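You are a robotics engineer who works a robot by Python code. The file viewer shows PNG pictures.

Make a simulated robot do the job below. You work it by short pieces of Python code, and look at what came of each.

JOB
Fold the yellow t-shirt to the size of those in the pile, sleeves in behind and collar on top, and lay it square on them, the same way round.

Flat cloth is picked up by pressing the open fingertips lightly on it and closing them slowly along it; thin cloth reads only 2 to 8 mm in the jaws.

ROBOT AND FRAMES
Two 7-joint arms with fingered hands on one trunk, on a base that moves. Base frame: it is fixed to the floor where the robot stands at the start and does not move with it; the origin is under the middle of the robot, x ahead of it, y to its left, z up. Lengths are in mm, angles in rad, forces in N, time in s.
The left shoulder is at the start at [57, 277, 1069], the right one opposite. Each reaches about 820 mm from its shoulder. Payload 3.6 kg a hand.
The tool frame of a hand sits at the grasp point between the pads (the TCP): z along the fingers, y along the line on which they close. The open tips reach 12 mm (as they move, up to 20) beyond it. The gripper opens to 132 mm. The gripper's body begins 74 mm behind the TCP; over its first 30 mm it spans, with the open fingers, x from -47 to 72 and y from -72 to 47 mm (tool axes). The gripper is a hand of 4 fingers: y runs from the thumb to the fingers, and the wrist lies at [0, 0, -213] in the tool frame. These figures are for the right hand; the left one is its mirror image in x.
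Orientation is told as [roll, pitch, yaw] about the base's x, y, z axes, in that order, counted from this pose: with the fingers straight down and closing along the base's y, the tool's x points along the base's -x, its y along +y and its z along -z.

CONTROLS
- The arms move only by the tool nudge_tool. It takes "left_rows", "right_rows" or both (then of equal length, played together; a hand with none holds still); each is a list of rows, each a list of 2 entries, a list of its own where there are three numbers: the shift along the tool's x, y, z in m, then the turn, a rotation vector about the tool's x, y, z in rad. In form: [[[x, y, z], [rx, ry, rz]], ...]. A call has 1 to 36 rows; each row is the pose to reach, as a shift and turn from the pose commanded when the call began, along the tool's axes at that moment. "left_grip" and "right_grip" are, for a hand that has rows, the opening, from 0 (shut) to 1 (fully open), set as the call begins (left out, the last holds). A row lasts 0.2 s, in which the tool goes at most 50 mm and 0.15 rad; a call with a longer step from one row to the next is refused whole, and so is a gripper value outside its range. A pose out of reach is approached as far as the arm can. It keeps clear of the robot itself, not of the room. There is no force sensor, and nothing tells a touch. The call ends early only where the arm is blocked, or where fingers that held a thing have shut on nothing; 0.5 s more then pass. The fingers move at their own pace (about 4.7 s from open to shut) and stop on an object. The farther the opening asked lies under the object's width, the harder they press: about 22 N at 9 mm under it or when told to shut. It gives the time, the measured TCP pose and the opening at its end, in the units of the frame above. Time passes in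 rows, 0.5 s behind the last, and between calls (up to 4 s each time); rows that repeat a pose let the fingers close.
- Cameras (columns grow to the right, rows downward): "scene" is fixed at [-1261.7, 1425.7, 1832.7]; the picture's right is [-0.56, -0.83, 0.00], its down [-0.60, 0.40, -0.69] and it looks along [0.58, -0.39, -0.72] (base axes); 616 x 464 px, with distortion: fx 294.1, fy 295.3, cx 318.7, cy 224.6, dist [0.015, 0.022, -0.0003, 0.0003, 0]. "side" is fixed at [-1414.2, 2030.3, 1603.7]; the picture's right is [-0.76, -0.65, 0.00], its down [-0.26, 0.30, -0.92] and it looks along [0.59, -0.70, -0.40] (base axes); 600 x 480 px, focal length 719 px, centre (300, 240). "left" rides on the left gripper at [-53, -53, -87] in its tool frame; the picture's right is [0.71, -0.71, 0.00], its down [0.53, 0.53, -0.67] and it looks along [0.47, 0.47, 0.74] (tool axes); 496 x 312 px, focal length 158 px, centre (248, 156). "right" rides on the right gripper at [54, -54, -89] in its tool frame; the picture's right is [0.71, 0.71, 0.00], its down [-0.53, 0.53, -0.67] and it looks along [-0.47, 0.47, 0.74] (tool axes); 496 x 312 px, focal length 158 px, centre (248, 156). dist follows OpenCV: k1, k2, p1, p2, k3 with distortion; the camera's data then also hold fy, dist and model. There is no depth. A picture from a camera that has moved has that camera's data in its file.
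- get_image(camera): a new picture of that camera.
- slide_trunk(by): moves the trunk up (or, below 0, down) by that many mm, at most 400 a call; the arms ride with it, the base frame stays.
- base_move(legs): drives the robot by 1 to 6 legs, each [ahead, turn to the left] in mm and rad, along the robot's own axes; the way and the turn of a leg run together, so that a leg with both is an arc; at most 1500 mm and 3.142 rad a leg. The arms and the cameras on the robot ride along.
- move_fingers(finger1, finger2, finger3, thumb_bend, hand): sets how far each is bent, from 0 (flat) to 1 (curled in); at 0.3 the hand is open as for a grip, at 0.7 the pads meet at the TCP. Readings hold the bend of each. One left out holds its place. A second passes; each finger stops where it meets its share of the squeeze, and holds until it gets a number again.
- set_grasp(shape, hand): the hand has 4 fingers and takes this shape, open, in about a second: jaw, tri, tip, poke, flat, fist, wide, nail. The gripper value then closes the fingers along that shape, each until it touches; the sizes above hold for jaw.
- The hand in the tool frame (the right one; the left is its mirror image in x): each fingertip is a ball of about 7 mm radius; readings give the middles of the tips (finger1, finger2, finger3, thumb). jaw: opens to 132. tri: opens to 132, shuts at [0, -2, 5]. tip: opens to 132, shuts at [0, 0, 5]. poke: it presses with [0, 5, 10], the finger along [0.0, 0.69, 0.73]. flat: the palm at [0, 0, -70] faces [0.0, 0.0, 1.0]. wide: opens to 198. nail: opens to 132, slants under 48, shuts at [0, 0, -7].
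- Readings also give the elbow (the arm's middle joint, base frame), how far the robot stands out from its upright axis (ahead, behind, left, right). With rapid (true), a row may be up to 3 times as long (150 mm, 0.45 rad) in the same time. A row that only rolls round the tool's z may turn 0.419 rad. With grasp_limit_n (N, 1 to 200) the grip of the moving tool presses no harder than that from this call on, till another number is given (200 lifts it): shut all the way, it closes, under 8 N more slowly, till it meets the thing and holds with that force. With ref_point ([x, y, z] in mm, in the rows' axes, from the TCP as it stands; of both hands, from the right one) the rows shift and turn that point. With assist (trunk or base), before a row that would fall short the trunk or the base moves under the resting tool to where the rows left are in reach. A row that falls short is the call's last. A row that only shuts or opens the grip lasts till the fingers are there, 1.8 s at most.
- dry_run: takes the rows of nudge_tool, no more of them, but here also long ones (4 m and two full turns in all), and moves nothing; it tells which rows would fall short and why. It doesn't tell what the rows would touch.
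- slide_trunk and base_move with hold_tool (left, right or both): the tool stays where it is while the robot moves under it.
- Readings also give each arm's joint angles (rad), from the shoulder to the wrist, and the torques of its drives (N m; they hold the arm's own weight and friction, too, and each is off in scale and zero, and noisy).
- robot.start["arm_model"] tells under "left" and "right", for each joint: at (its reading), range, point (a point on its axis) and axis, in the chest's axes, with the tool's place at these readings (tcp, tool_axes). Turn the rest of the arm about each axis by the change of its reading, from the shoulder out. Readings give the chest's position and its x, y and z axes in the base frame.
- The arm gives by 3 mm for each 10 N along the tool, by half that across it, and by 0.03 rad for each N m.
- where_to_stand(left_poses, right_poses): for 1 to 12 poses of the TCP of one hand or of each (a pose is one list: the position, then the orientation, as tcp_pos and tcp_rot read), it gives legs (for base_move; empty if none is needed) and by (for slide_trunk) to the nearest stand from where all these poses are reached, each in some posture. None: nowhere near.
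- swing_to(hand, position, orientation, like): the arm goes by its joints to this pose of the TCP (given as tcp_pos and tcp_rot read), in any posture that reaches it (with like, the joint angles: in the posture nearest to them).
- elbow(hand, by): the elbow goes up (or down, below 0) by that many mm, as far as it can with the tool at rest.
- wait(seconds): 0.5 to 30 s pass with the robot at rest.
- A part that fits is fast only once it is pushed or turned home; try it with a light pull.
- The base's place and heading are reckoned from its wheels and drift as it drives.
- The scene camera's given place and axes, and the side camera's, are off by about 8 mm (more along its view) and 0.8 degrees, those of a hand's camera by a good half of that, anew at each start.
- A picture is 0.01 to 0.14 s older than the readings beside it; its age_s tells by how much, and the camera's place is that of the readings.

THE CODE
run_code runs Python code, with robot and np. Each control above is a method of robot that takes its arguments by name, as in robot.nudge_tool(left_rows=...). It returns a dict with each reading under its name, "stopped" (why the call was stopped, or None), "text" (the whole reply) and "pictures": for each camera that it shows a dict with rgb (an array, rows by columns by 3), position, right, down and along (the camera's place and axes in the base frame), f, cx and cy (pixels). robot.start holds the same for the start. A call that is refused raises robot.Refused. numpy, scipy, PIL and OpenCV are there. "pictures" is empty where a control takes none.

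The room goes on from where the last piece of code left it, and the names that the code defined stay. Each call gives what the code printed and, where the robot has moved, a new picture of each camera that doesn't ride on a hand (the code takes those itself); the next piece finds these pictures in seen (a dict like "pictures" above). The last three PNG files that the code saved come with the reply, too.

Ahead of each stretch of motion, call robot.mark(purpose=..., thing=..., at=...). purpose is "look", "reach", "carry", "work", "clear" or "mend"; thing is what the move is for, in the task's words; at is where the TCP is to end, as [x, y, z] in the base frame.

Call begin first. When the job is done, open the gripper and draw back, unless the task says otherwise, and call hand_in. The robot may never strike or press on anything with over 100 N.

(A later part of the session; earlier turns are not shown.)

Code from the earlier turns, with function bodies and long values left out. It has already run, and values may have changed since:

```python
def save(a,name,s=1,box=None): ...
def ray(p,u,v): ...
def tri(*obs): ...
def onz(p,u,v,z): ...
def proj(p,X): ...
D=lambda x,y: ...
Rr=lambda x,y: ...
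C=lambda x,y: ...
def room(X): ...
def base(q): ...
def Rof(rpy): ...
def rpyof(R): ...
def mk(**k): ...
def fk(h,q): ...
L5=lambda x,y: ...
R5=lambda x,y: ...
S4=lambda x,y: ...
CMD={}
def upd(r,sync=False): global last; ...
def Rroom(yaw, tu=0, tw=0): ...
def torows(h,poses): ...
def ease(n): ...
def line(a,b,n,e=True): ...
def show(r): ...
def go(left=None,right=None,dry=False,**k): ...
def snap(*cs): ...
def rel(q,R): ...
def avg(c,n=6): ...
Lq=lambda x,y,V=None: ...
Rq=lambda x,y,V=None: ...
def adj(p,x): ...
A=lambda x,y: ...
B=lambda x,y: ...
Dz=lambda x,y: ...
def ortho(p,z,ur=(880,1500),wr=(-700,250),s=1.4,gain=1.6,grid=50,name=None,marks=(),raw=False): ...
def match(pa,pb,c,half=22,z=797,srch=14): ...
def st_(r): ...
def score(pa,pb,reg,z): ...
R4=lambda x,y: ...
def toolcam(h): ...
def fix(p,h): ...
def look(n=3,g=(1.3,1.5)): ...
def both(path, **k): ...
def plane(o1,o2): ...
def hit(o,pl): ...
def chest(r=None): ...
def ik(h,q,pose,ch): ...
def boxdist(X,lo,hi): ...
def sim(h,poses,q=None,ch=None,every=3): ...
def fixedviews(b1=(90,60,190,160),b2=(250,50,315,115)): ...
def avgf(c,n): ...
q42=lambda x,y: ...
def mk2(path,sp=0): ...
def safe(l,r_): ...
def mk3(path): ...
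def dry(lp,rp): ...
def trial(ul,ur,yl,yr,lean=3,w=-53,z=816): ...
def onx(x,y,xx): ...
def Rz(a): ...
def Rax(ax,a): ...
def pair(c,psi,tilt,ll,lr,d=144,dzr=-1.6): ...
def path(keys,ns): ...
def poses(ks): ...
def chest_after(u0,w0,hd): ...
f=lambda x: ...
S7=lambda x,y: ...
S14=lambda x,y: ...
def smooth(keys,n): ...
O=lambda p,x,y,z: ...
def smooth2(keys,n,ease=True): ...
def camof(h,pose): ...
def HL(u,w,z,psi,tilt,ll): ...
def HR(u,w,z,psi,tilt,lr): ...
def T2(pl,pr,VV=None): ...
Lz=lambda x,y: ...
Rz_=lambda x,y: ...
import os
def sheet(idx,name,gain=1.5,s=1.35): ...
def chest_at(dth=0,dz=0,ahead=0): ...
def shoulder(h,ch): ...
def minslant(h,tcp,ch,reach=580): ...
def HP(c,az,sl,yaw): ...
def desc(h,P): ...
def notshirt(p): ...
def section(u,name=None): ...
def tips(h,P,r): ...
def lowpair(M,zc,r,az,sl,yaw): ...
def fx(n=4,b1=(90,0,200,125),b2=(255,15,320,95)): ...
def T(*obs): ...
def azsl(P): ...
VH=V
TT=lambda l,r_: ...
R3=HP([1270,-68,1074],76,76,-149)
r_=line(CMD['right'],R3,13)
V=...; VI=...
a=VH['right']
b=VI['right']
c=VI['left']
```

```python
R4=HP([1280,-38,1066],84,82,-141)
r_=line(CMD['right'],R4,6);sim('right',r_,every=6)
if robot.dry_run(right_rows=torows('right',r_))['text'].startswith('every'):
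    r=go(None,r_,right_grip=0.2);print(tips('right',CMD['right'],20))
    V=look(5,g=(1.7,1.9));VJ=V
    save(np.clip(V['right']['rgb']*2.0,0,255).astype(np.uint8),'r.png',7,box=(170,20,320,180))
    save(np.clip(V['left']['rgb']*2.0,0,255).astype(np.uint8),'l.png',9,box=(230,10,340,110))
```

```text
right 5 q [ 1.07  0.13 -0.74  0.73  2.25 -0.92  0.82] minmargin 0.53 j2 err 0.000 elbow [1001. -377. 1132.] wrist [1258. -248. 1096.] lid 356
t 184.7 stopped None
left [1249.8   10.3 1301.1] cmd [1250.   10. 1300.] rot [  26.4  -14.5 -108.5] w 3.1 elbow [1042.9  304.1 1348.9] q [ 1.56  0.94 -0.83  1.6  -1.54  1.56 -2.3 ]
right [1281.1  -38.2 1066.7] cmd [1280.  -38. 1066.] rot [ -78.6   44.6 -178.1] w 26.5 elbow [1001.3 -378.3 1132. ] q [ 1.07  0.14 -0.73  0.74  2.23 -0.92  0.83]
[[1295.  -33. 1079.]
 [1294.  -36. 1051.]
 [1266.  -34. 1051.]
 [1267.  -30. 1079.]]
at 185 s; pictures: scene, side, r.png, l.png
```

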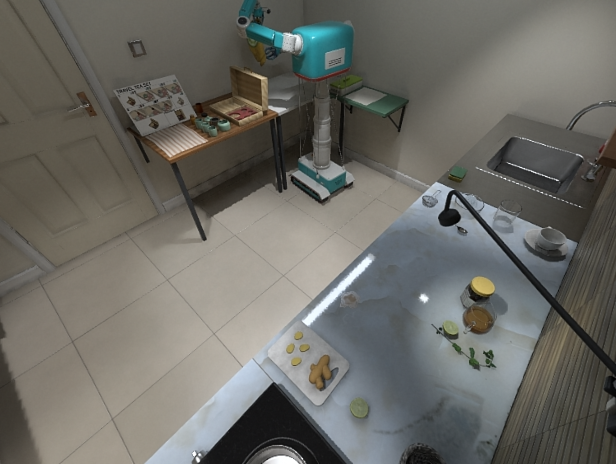

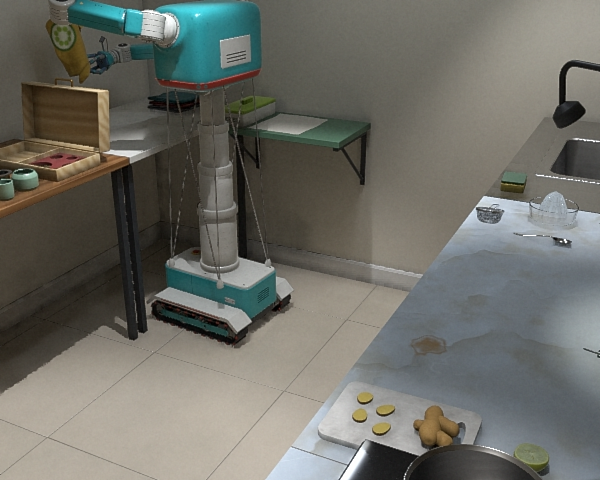

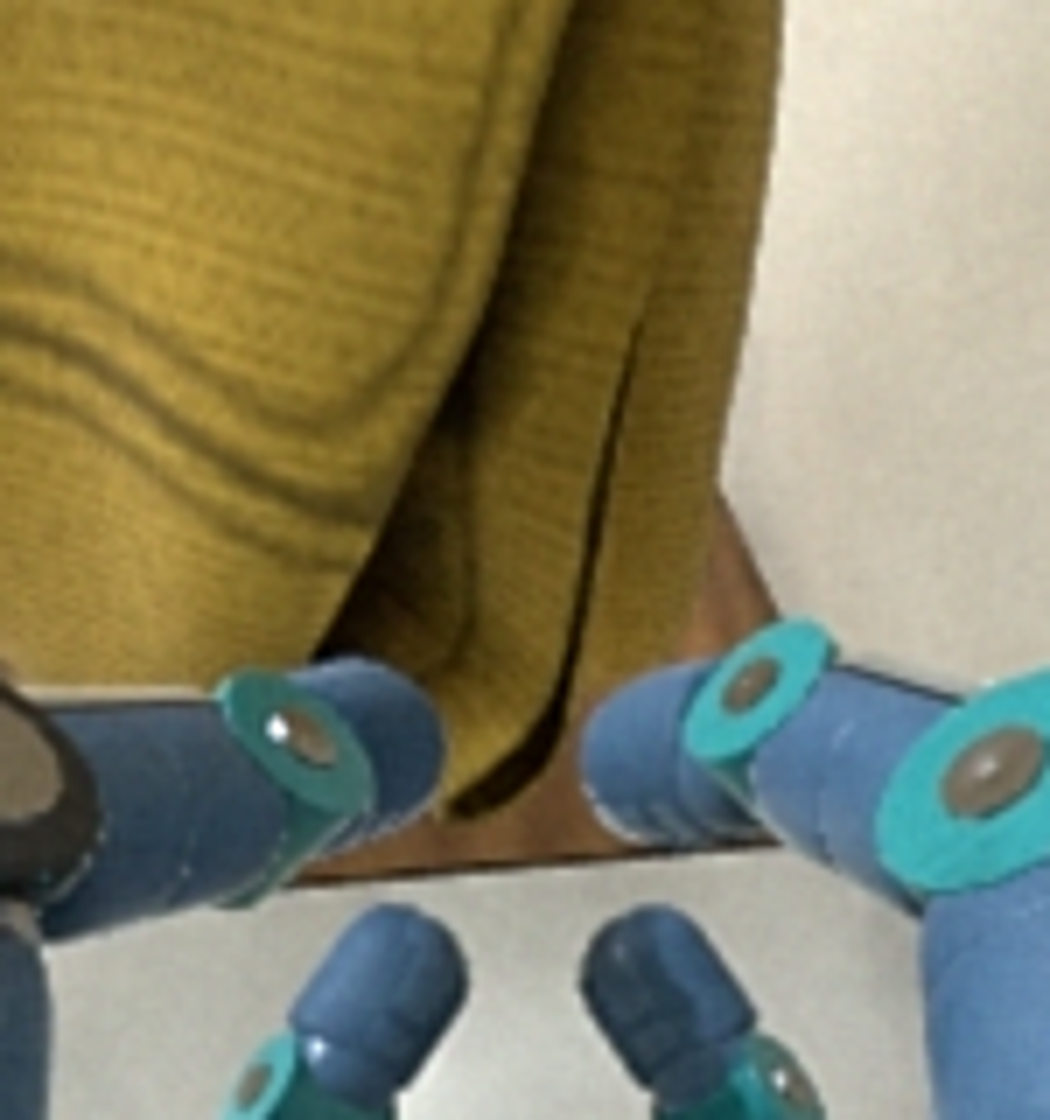

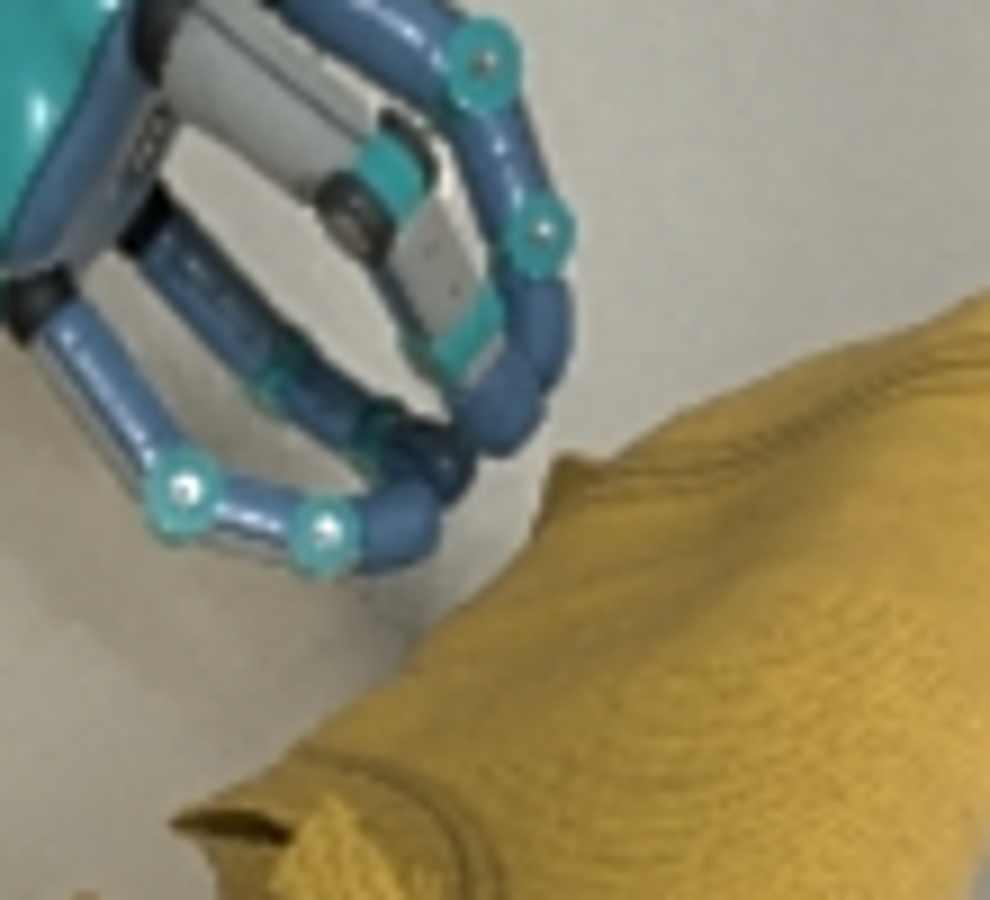

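```python
R5=HP([1283,-7,1062],86,82,-139)
r_=line(CMD['right'],R5,5)
if robot.dry_run(right_rows=torows('right',r_))['text'].startswith('every'):
    r=go(None,r_)
    V=look(2,g=(1.7,1.9))
    save(np.clip(V['right']['rgb']*2.0,0,255).astype(np.uint8),'r.png',6,box=(170,40,320,200))
    save(np.clip(V['left']['rgb']*2.0,0,255).astype(np.uint8),'l.png',7,box=(240,10,350,110))
```

```text
t 186.3 stopped None
left [1249.8   10.4 1301. ] cmd [1250.   10. 1300.] rot [  26.4  -14.5 -108.5] w 3.1 elbow [1042.9  304.1 1348.9] q [ 1.56  0.94 -0.83  1.6  -1.54  1.56 -2.3 ]
right [1284.7   -6.8 1062. ] cmd [1283.   -7. 1062.] rot [ -78.7   44.3 -176.4] w 26.5 elbow [1007.2 -325.  1158.1] q [ 1.19 -0.01 -0.68  0.44  2.27 -1.02  0.7 ]
at 186 s; pictures: scene, side, r.png, l.png
```

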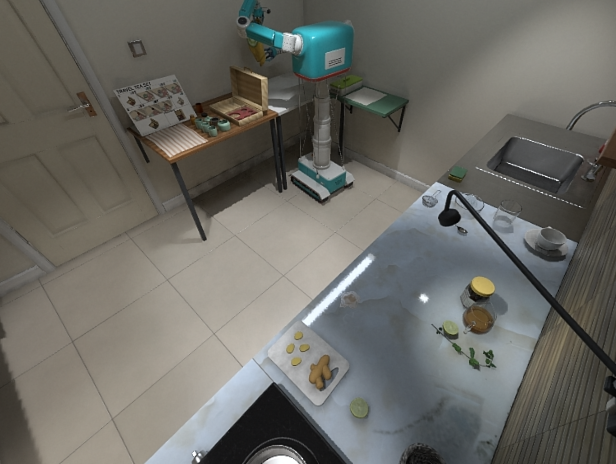

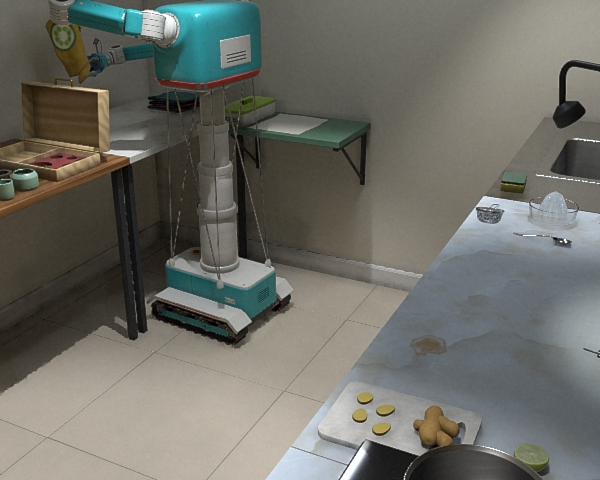

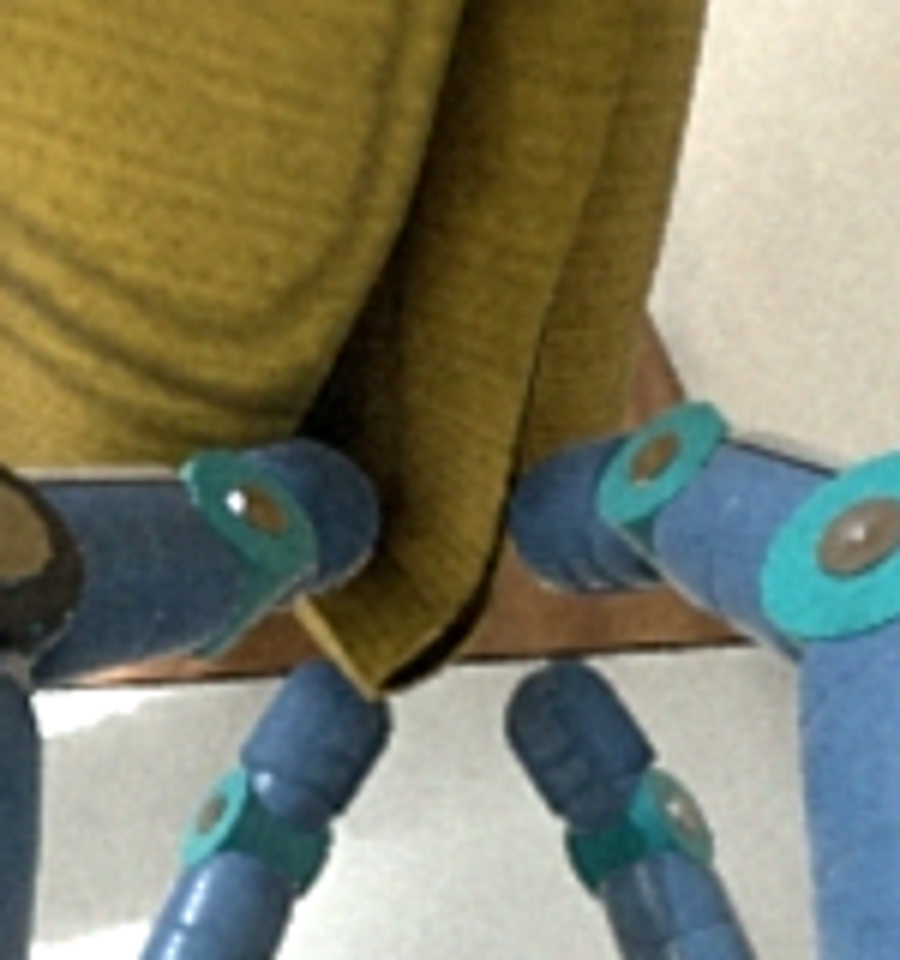

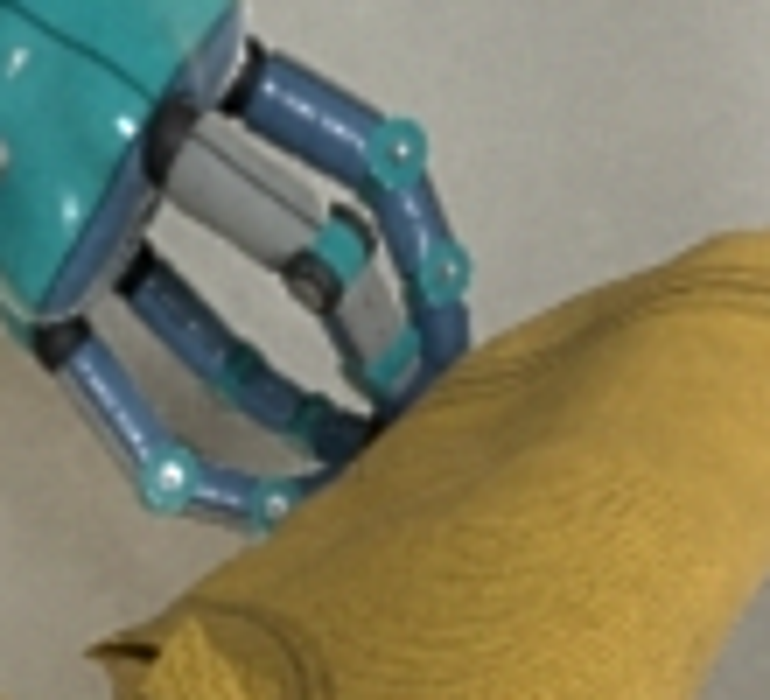

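```python
R6=HP([1282,-4,1067],86,82,-139)
r_=line(CMD['right'],R6,3)+[R6]*3
if robot.dry_run(right_rows=torows('right',r_))['text'].startswith('every'):
    r=go(None,r_,right_grip=0.0);print(r['right_fingertips'])
    V=look(2,g=(1.7,1.9))
    save(np.clip(V['right']['rgb']*2.0,0,255).astype(np.uint8),'r.png',6,box=(170,40,320,200))
    os.remove('l.png')
```

```text
t 188.1 stopped None
left [1249.8   10.4 1301. ] cmd [1250.   10. 1300.] rot [  26.4  -14.5 -108.5] w 3.1 elbow [1042.9  304.1 1348.9] q [ 1.56  0.94 -0.83  1.6  -1.54  1.56 -2.3 ]
right [1283.7   -4.7 1067.3] cmd [1282.   -4. 1067.] rot [ -78.6   44.3 -176.4] w 0.0 elbow [1007.1 -329.1 1156. ] q [ 1.18  0.   -0.69  0.48  2.26 -1.    0.73]
[[7.1, 0.5, 10.4], [0.7, 4.8, 9.9], [-8.5, 0.5, 8.4], [0.3, -11.0, 6.4]]
at 188 s; pictures: scene, side, r.png
```

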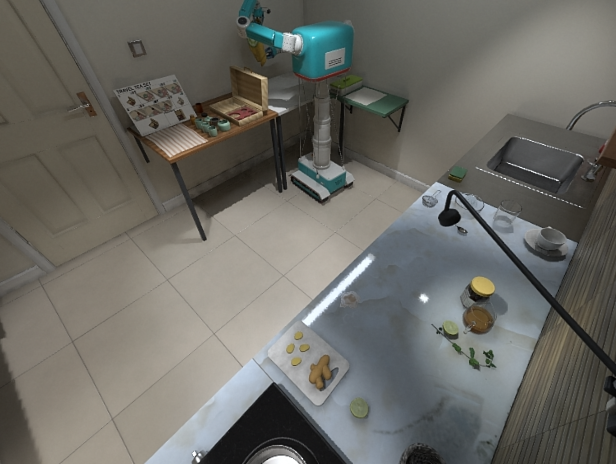

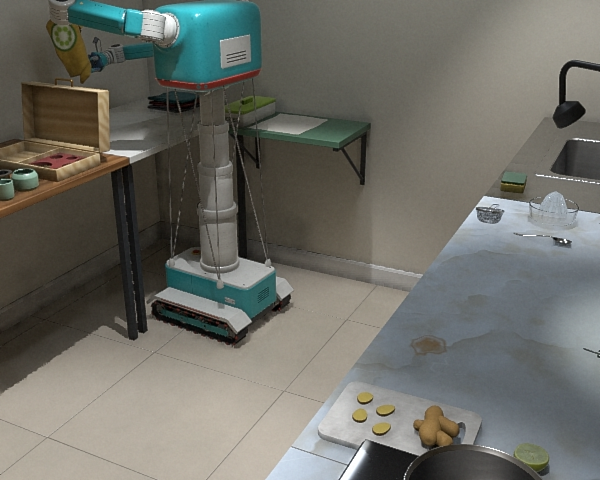

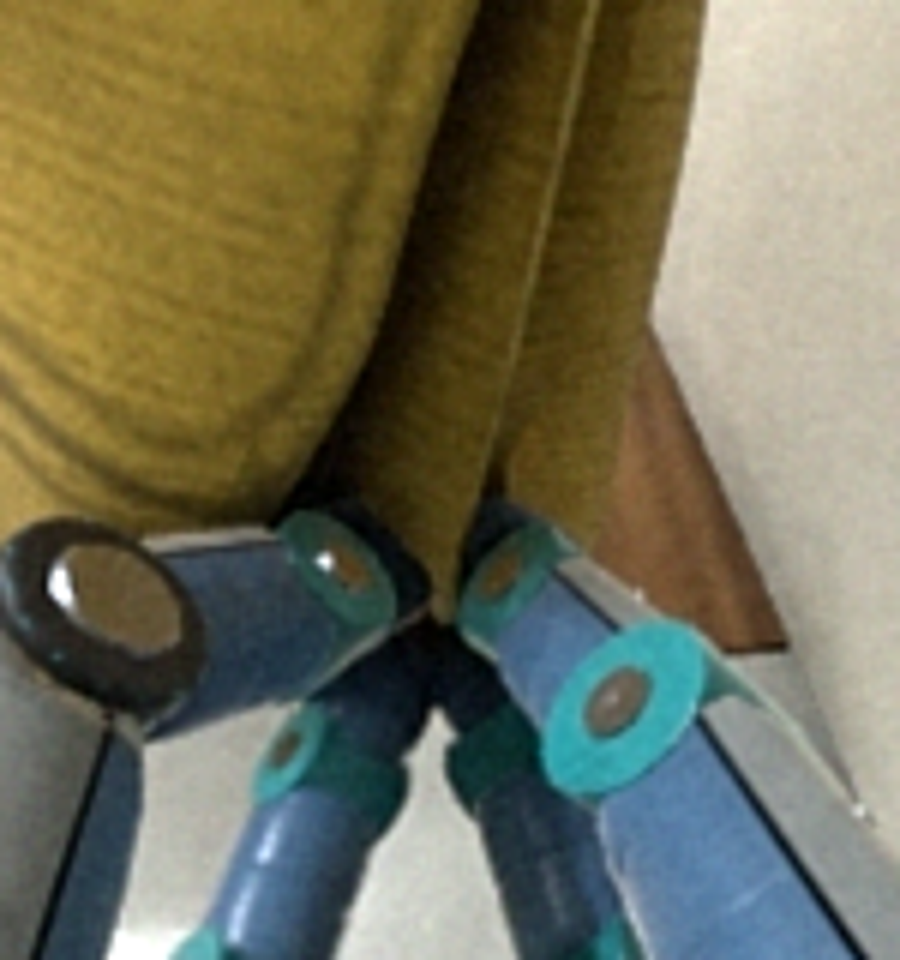

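```python
Ra=HP([1255,-70,1110],78,76,-140);Rb=HP([1225,-190,1270],55,60,-140)
r_=line(CMD['right'],Ra,4,False)+line(Ra,Rb,8,False);sim('right',r_,every=4)
if robot.dry_run(right_rows=torows('right',r_))['text'].startswith('every'):
    r=go(None,r_);print(r['right_fingertips'])
    V=look(2,g=(1.7,1.9))
```

```text
right 3 q [ 1.04  0.42 -0.89  1.29  2.03 -0.65  1.21] minmargin 0.82 j2 err 0.000 elbow [ 996. -464. 1143.] wrist [1212. -272. 1162.] lid 388
right 7 q [ 1.29  0.78 -1.08  1.67  1.75 -0.52  1.75] minmargin 0.85 j4 err 0.000 elbow [ 994. -543. 1249.] wrist [1166. -311. 1273.] lid 460
right 11 q [ 1.52  1.02 -1.13  1.86  1.58 -0.66  2.05] minmargin 0.66 j4 err 0.000 elbow [ 963. -582. 1336.] wrist [1119. -341. 1376.] lid 538
t 191.4 stopped None
left [1249.5   10.1 1301.1] cmd [1250.   10. 1300.] rot [  26.4  -14.5 -108.5] w 3.1 elbow [1042.9  304.1 1348.9] q [ 1.56  0.94 -0.83  1.6  -1.54  1.56 -2.3 ]
right [1225.7 -190.5 1270.8] cmd [1225. -190. 1270.] rot [ -24.3   56.9 -153.3] w 0.0 elbow [ 959.7 -580.9 1349. ] q [ 1.57  1.04 -1.2   1.86  1.61 -0.61  2.04]
[[5.7, -0.4, 7.6], [0.8, 4.2, 8.8], [-5.9, 0.1, 9.1], [0.0, -10.3, 5.7]]
at 192 s; pictures: scene, side, l.png, r.png
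```

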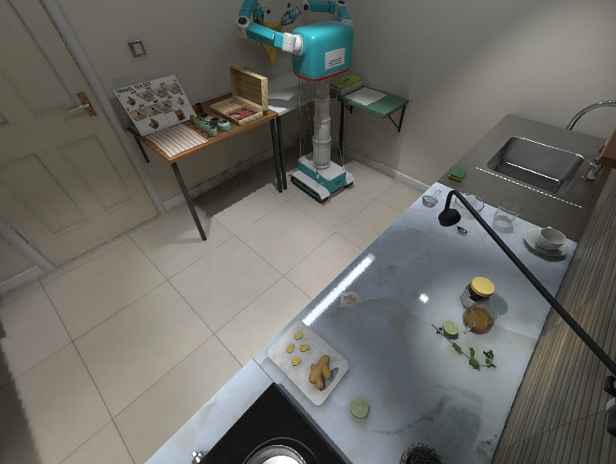

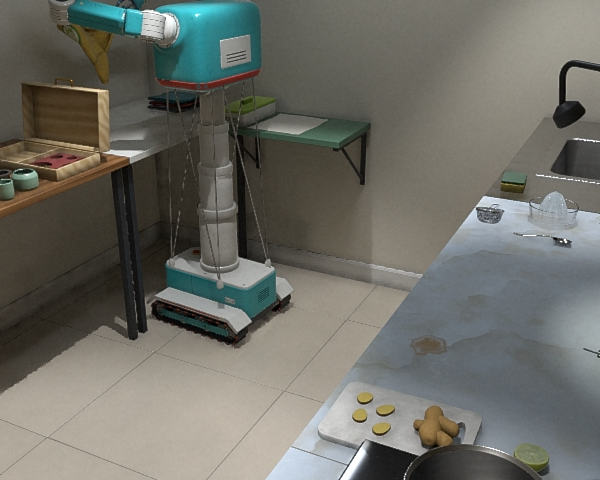

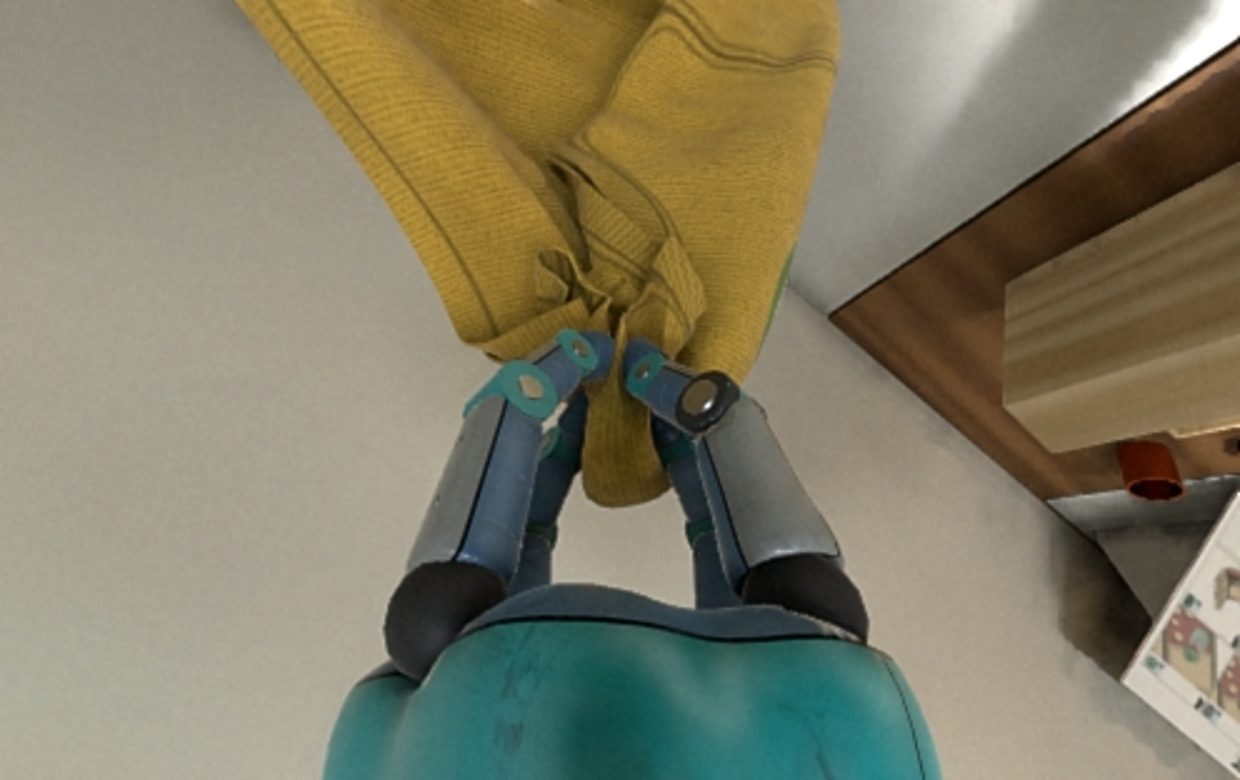

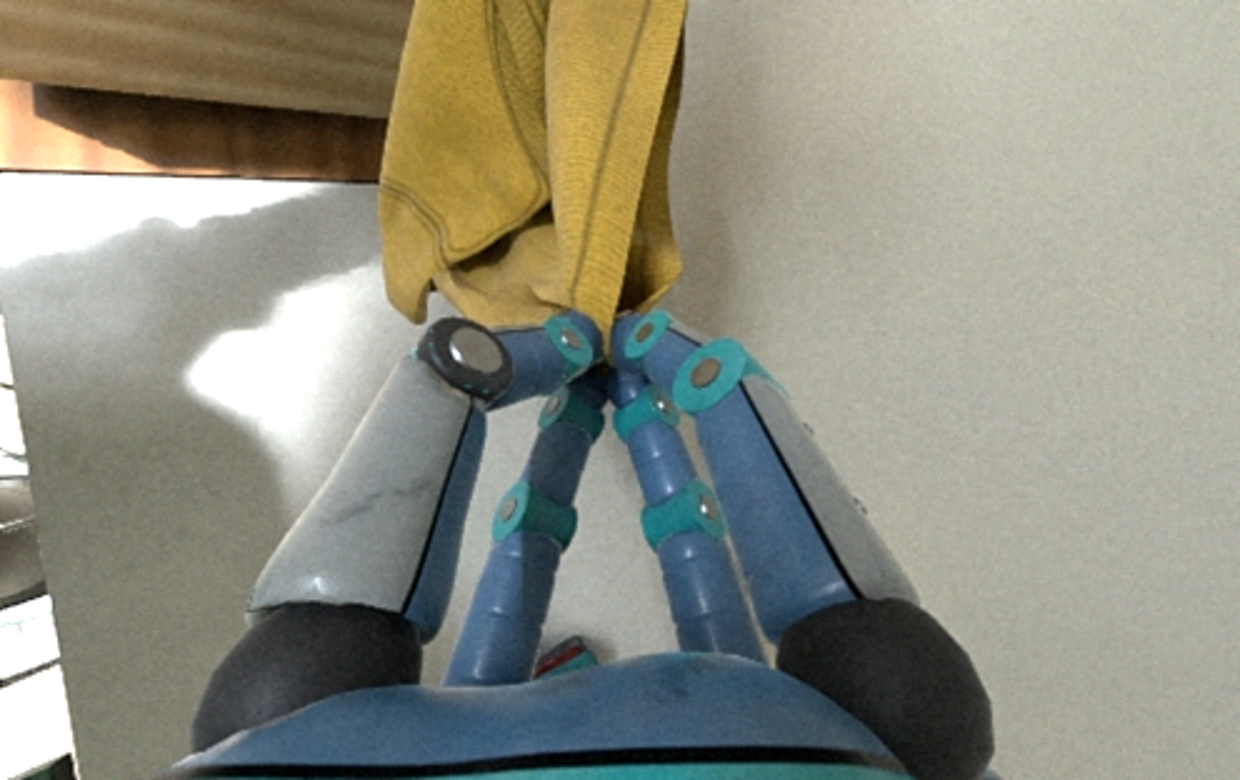

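```python
L5=HP([1240,-70,1050],-55,45,-105);Rc=HP([1230,-200,1260],55,58,-140)
l=line(CMD['left'],L5,9);r_=line(CMD['right'],Rc,9)
L6=HP([1160,-60,1090],-65,70,-105);Rd=HP([1230,-240,1385],48,62,-140)
l2=[L5]*5+line(L5,L6,8);r2=[Rc]*5+line(Rc,Rd,8)
sim('left',l+l2,every=3);sim('right',r_+r2,every=7)
print(safe(l+l2,r_+r2))
```

```text
left 2 q [ 1.38  0.94 -0.85  1.76 -1.67  1.36 -2.22] minmargin 0.65 j6 err 0.000 elbow [1043.  317. 1300.] wrist [1168.   77. 1402.] lid 220
left 5 q [ 1.16  0.88 -0.93  1.85 -1.91  1.1  -2.14] minmargin 0.66 j4 err 0.000 elbow [1038.  321. 1232.] wrist [1159.   64. 1286.] lid 152
left 8 q [ 1.01  0.8  -0.99  1.83 -2.1   0.92 -2.12] minmargin 0.68 j4 err 0.000 elbow [1028.  313. 1179.] wrist [1154.   53. 1200.] lid 99
left 11 q [ 1.01  0.8  -0.99  1.83 -2.1   0.92 -2.12] minmargin 0.68 j4 err 0.000 elbow [1028.  313. 1179.] wrist [1154.   53. 1200.] lid 99
left 14 q [ 0.98  0.81 -0.97  1.87 -2.1   0.89 -2.11] minmargin 0.65 j4 err 0.000 elbow [1022.  321. 1175.] wrist [1147.   60. 1198.] lid 95
left 17 q [ 0.84  0.89 -0.9   2.02 -2.14  0.72 -2.09] minmargin 0.49 j4 err 0.000 elbow [ 992.  353. 1157.] wrist [1113.   92. 1185.] lid 78
left 20 q [ 0.69  0.95 -0.83  2.13 -2.17  0.53 -2.09] minmargin 0.38 j4 err 0.000 elbow [ 959.  378. 1139.] wrist [1082.  117. 1167.] lid 63
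left 21 q [ 0.66  0.96 -0.82  2.15 -2.17  0.49 -2.09] minmargin 0.36 j4 err 0.000 elbow [ 952.  382. 1135.] wrist [1076.  121. 1163.] lid 60
right 6 q [ 1.55  1.04 -1.2   1.84  1.64 -0.64  2.  ] minmargin 0.68 j4 err 0.000 elbow [ 960. -583. 1346.] wrist [1125. -347. 1374.] lid 542
right 13 q [ 1.55  1.04 -1.2   1.83  1.65 -0.64  1.99] minmargin 0.68 j4 err 0.000 elbow [ 959. -583. 1345.] wrist [1126. -348. 1373.] lid 543
right 20 q [ 1.7   1.14 -1.1   1.77  1.76 -0.78  1.93] minmargin 0.74 j4 err 0.000 elbow [ 934. -593. 1389.] wrist [1106. -377. 1476.] lid 625
right 21 q [ 1.71  1.15 -1.09  1.76  1.77 -0.79  1.92] minmargin 0.75 j4 err 0.000 elbow [ 932. -593. 1393.] wrist [1104. -380. 1485.] lid 633
every row is in reach
True
at 193 s; pictures: scene, side
```

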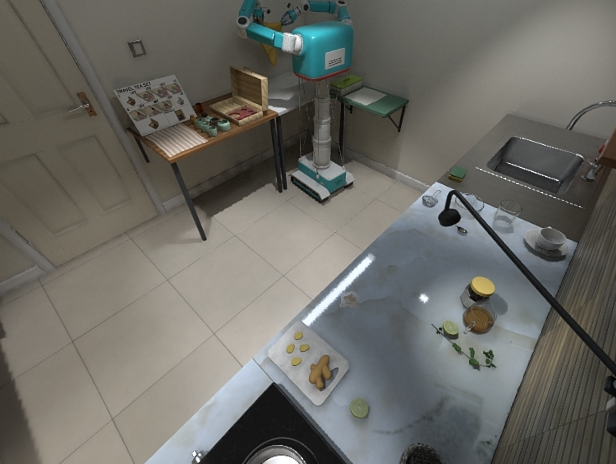

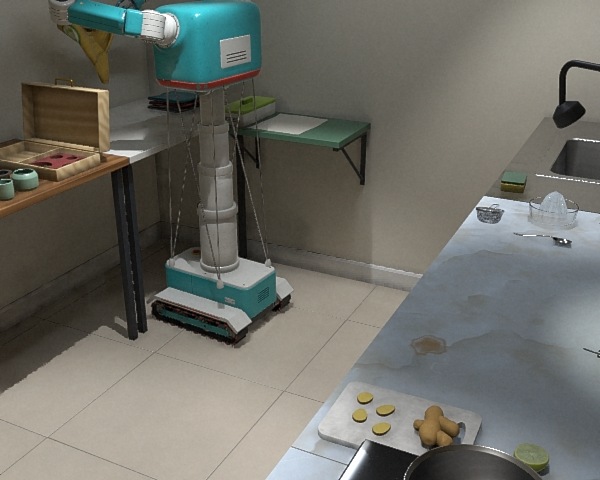

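```python
L5=HP([1245,-75,1100],-55,42,-105);Rc=HP([1230,-200,1275],55,58,-140)
l=line(CMD['left'],L5,8);r_=line(CMD['right'],Rc,8)
L6=HP([1205,-70,1140],-70,52,-110);Rd=HP([1230,-250,1390],48,62,-140)
l2=[L5]*4+line(L5,L6,8);r2=[Rc]*4+line(Rc,Rd,8)
sim('left',l+l2,every=4)
if safe(l+l2,r_+r2):
    r=go(l,r_)
    if not r['stopped']:
        r=go(l2,r2,left_grip=0.55);print(r['right_fingertips'])
        look(2);look(2);V=look(2,g=(1.7,1.9))
        fx(2,(60,0,180,140),(245,0,310,120))
```

```text
left 3 q [ 1.34  0.9  -0.88  1.77 -1.73  1.29 -2.19] minmargin 0.72 j6 err 0.000 elbow [1047.  311. 1283.] wrist [1169.   64. 1372.] lid 203
left 7 q [ 1.14  0.8  -0.96  1.81 -1.97  1.04 -2.12] minmargin 0.71 j4 err 0.000 elbow [1044.  302. 1214.] wrist [1163.   42. 1258.] lid 134
left 11 q [ 1.14  0.8  -0.96  1.81 -1.97  1.04 -2.12] minmargin 0.71 j4 err 0.000 elbow [1044.  302. 1214.] wrist [1163.   42. 1258.] lid 134
left 15 q [ 1.09  0.86 -0.89  1.87 -1.85  0.97 -2.2 ] minmargin 0.64 j4 err 0.000 elbow [1032.  322. 1210.] wrist [1155.   66. 1266.] lid 130
left 19 q [ 1.04  0.9  -0.83  1.93 -1.72  0.91 -2.29] minmargin 0.59 j4 err 0.000 elbow [1021.  340. 1206.] wrist [1148.   88. 1271.] lid 126
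every row is in reach
t 194.8 stopped None
left [1244.9  -75.  1101.1] cmd [1245.  -75. 1100.] rot [  34.6  -25.4 -113.2] w 3.1 elbow [1044.6  302.8 1216. ] q [ 1.15  0.8  -0.96  1.81 -1.96  1.04 -2.12]
right [1230.3 -199.8 1275.6] cmd [1230. -200. 1275.] rot [ -22.5   55.1 -152. ] w 0.0 elbow [ 958.5 -580.9 1352.1] q [ 1.58  1.04 -1.18  1.82  1.67 -0.67  1.99]
t 198.3 stopped None
left [1204.3  -69.7 1141.1] cmd [1205.  -70. 1140.] rot [  39.7  -37.2 -123.8] w 72.5 elbow [1020.1  340.5 1208.1] q [ 1.04  0.91 -0.83  1.94 -1.73  0.91 -2.28]
right [1229.8 -249.5 1390.8] cmd [1230. -250. 1390.] rot [ -14.8   60.9 -149. ] w 0.0 elbow [ 928. -597. 1393.] q [ 1.7   1.16 -1.06  1.75  1.79 -0.82  1.89]
[[5.7, -0.4, 7.6], [0.8, 4.2, 8.8], [-5.9, 0.1, 9.1], [0.0, -10.3, 5.7]]
at 202 s; pictures: scene, side, l.png, r.png, f.png
```

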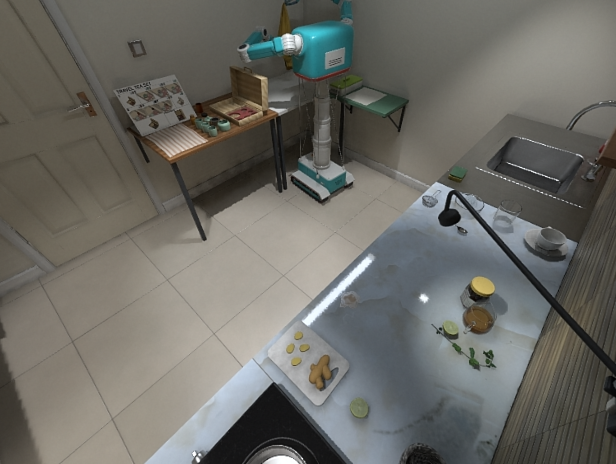

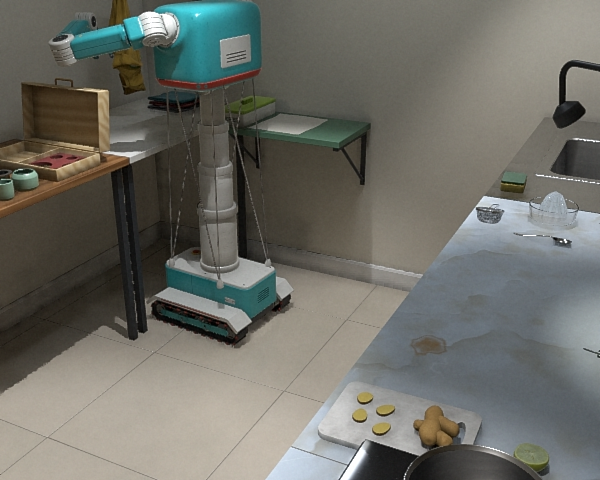

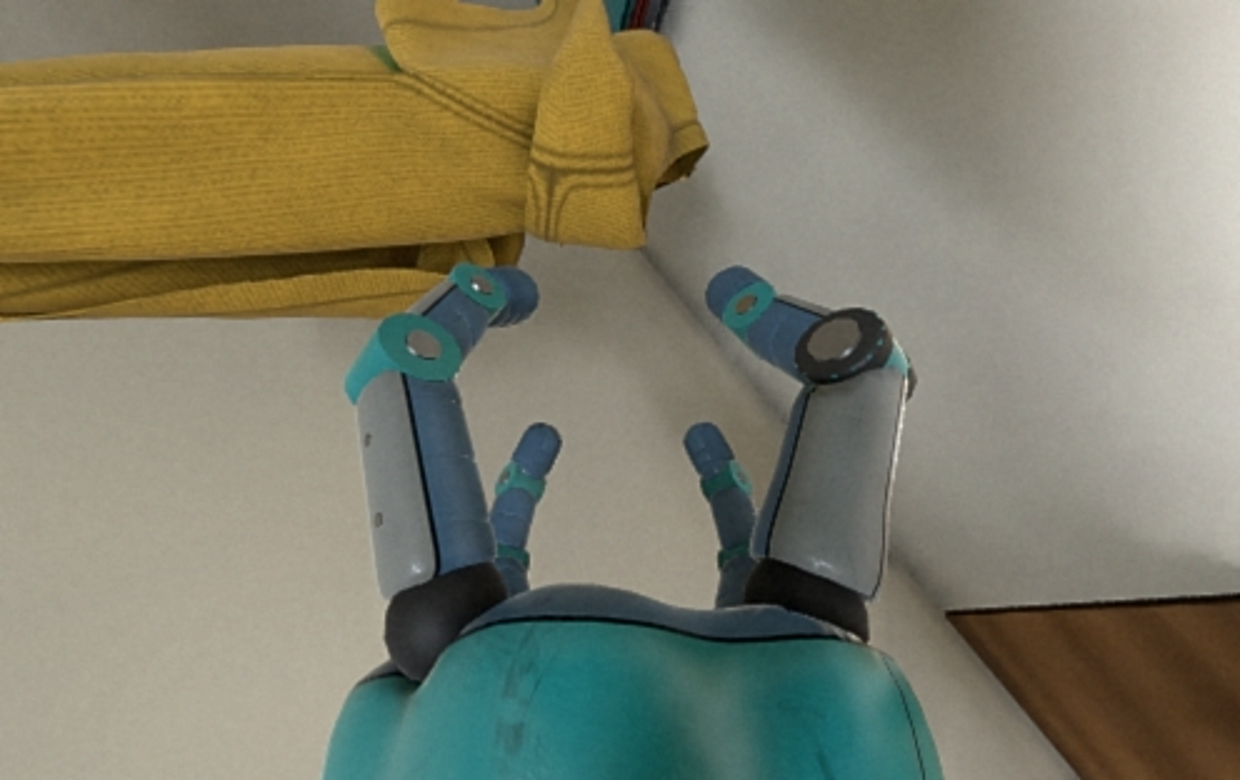

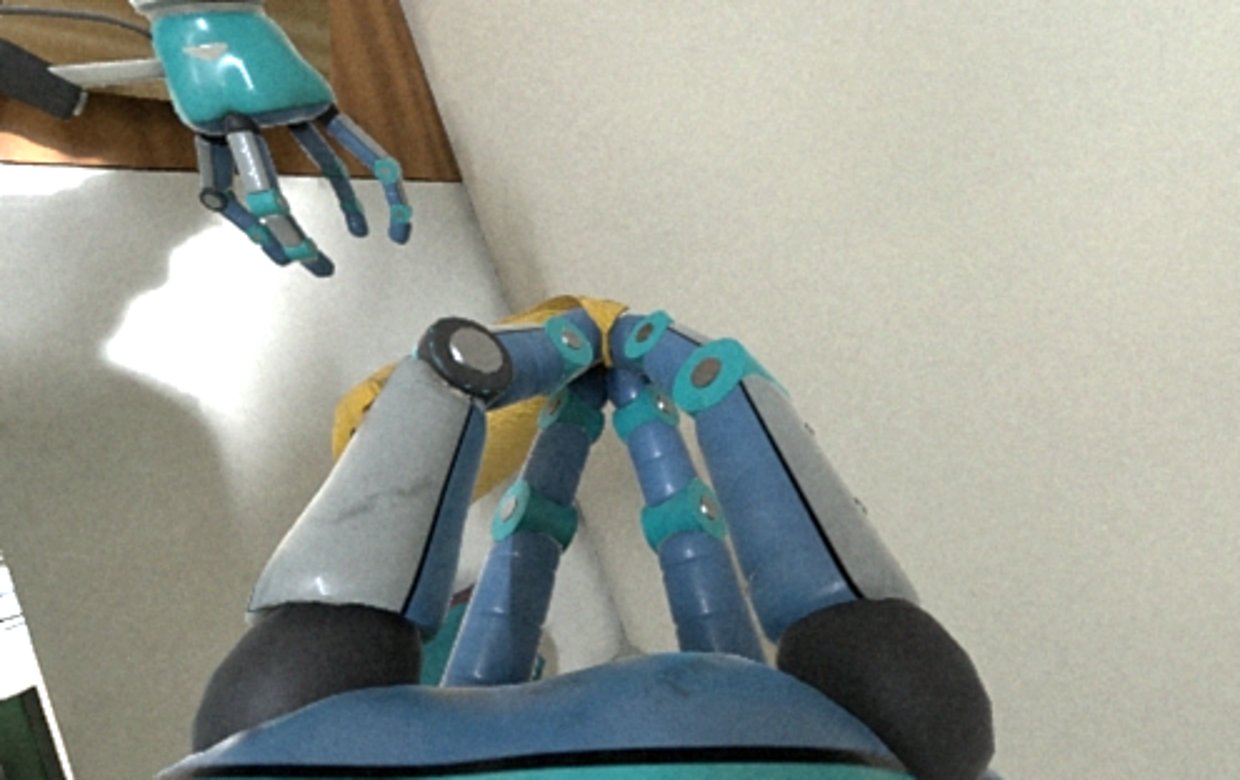

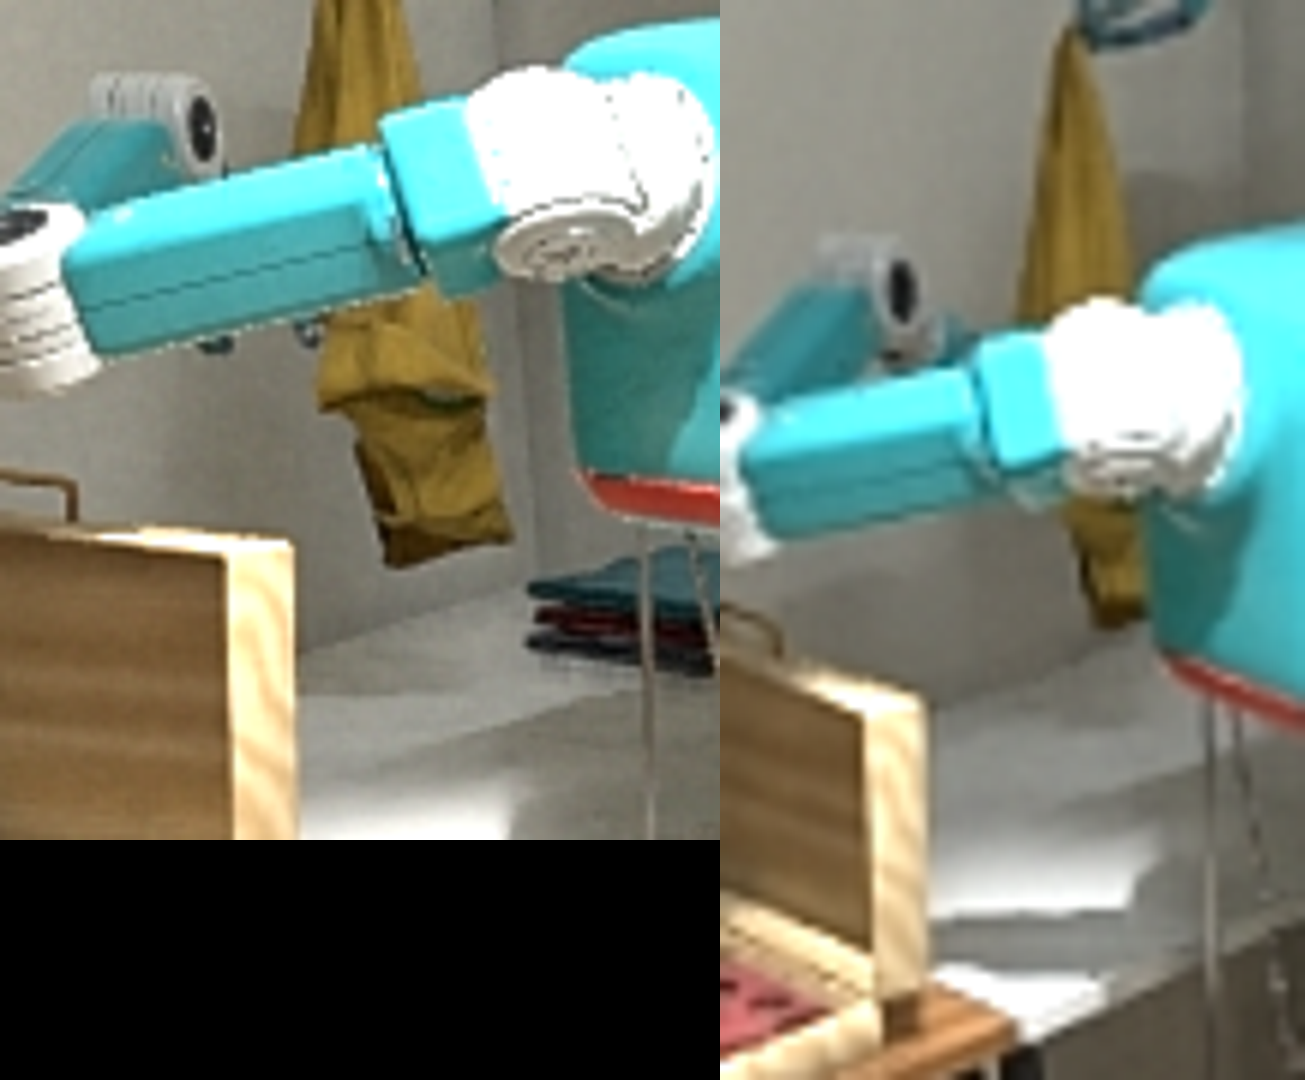

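```python
VK=V
L7=HP([1285,-120,1090],-80,70,-35)
l=line(CMD['left'],L7,12);sim('left',l,every=4)
if robot.dry_run(left_rows=torows('left',l))['text'].startswith('every'):
    robot.mark(purpose='mend',thing='yellow t-shirt: its left hem corner',at=[float(x) for x in L7[0]])
    r=go(l,None,left_grip=0.5)
    V=look(4,g=(1.9,1.9));VL=V
    fx(2,(60,0,180,140),(245,0,310,120));os.remove('r.png')
```

```text
left 3 q [ 1.    0.8  -0.8   1.74 -1.57  0.88 -2.14] minmargin 0.77 j4 err 0.000 elbow [1026.  318. 1184.] wrist [1188.   86. 1245.] lid 104
left 7 q [ 0.95  0.67 -0.76  1.5  -1.38  0.84 -1.91] minmargin 1.02 j4 err 0.000 elbow [1029.  286. 1152.] wrist [1230.   83. 1199.] lid 72
left 11 q [ 0.93  0.57 -0.73  1.34 -1.27  0.79 -1.72] minmargin 0.97 j2 err 0.000 elbow [1029.  262. 1133.] wrist [1250.   77. 1163.] lid 53
t 204.6 stopped None
left [1285.  -120.1 1090.9] cmd [1285. -120. 1090.] rot [-63.  -41.5  -8.8] w 65.9 elbow [1029.2  262.3 1132.9] q [ 0.93  0.57 -0.72  1.34 -1.27  0.79 -1.71]
right [1230.2 -249.7 1390.9] cmd [1230. -250. 1390.] rot [ -14.9   60.9 -149. ] w 0.0 elbow [ 928. -597. 1393.] q [ 1.7   1.16 -1.06  1.75  1.79 -0.82  1.89]
at 205 s; pictures: scene, side, l.png, f.png
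```

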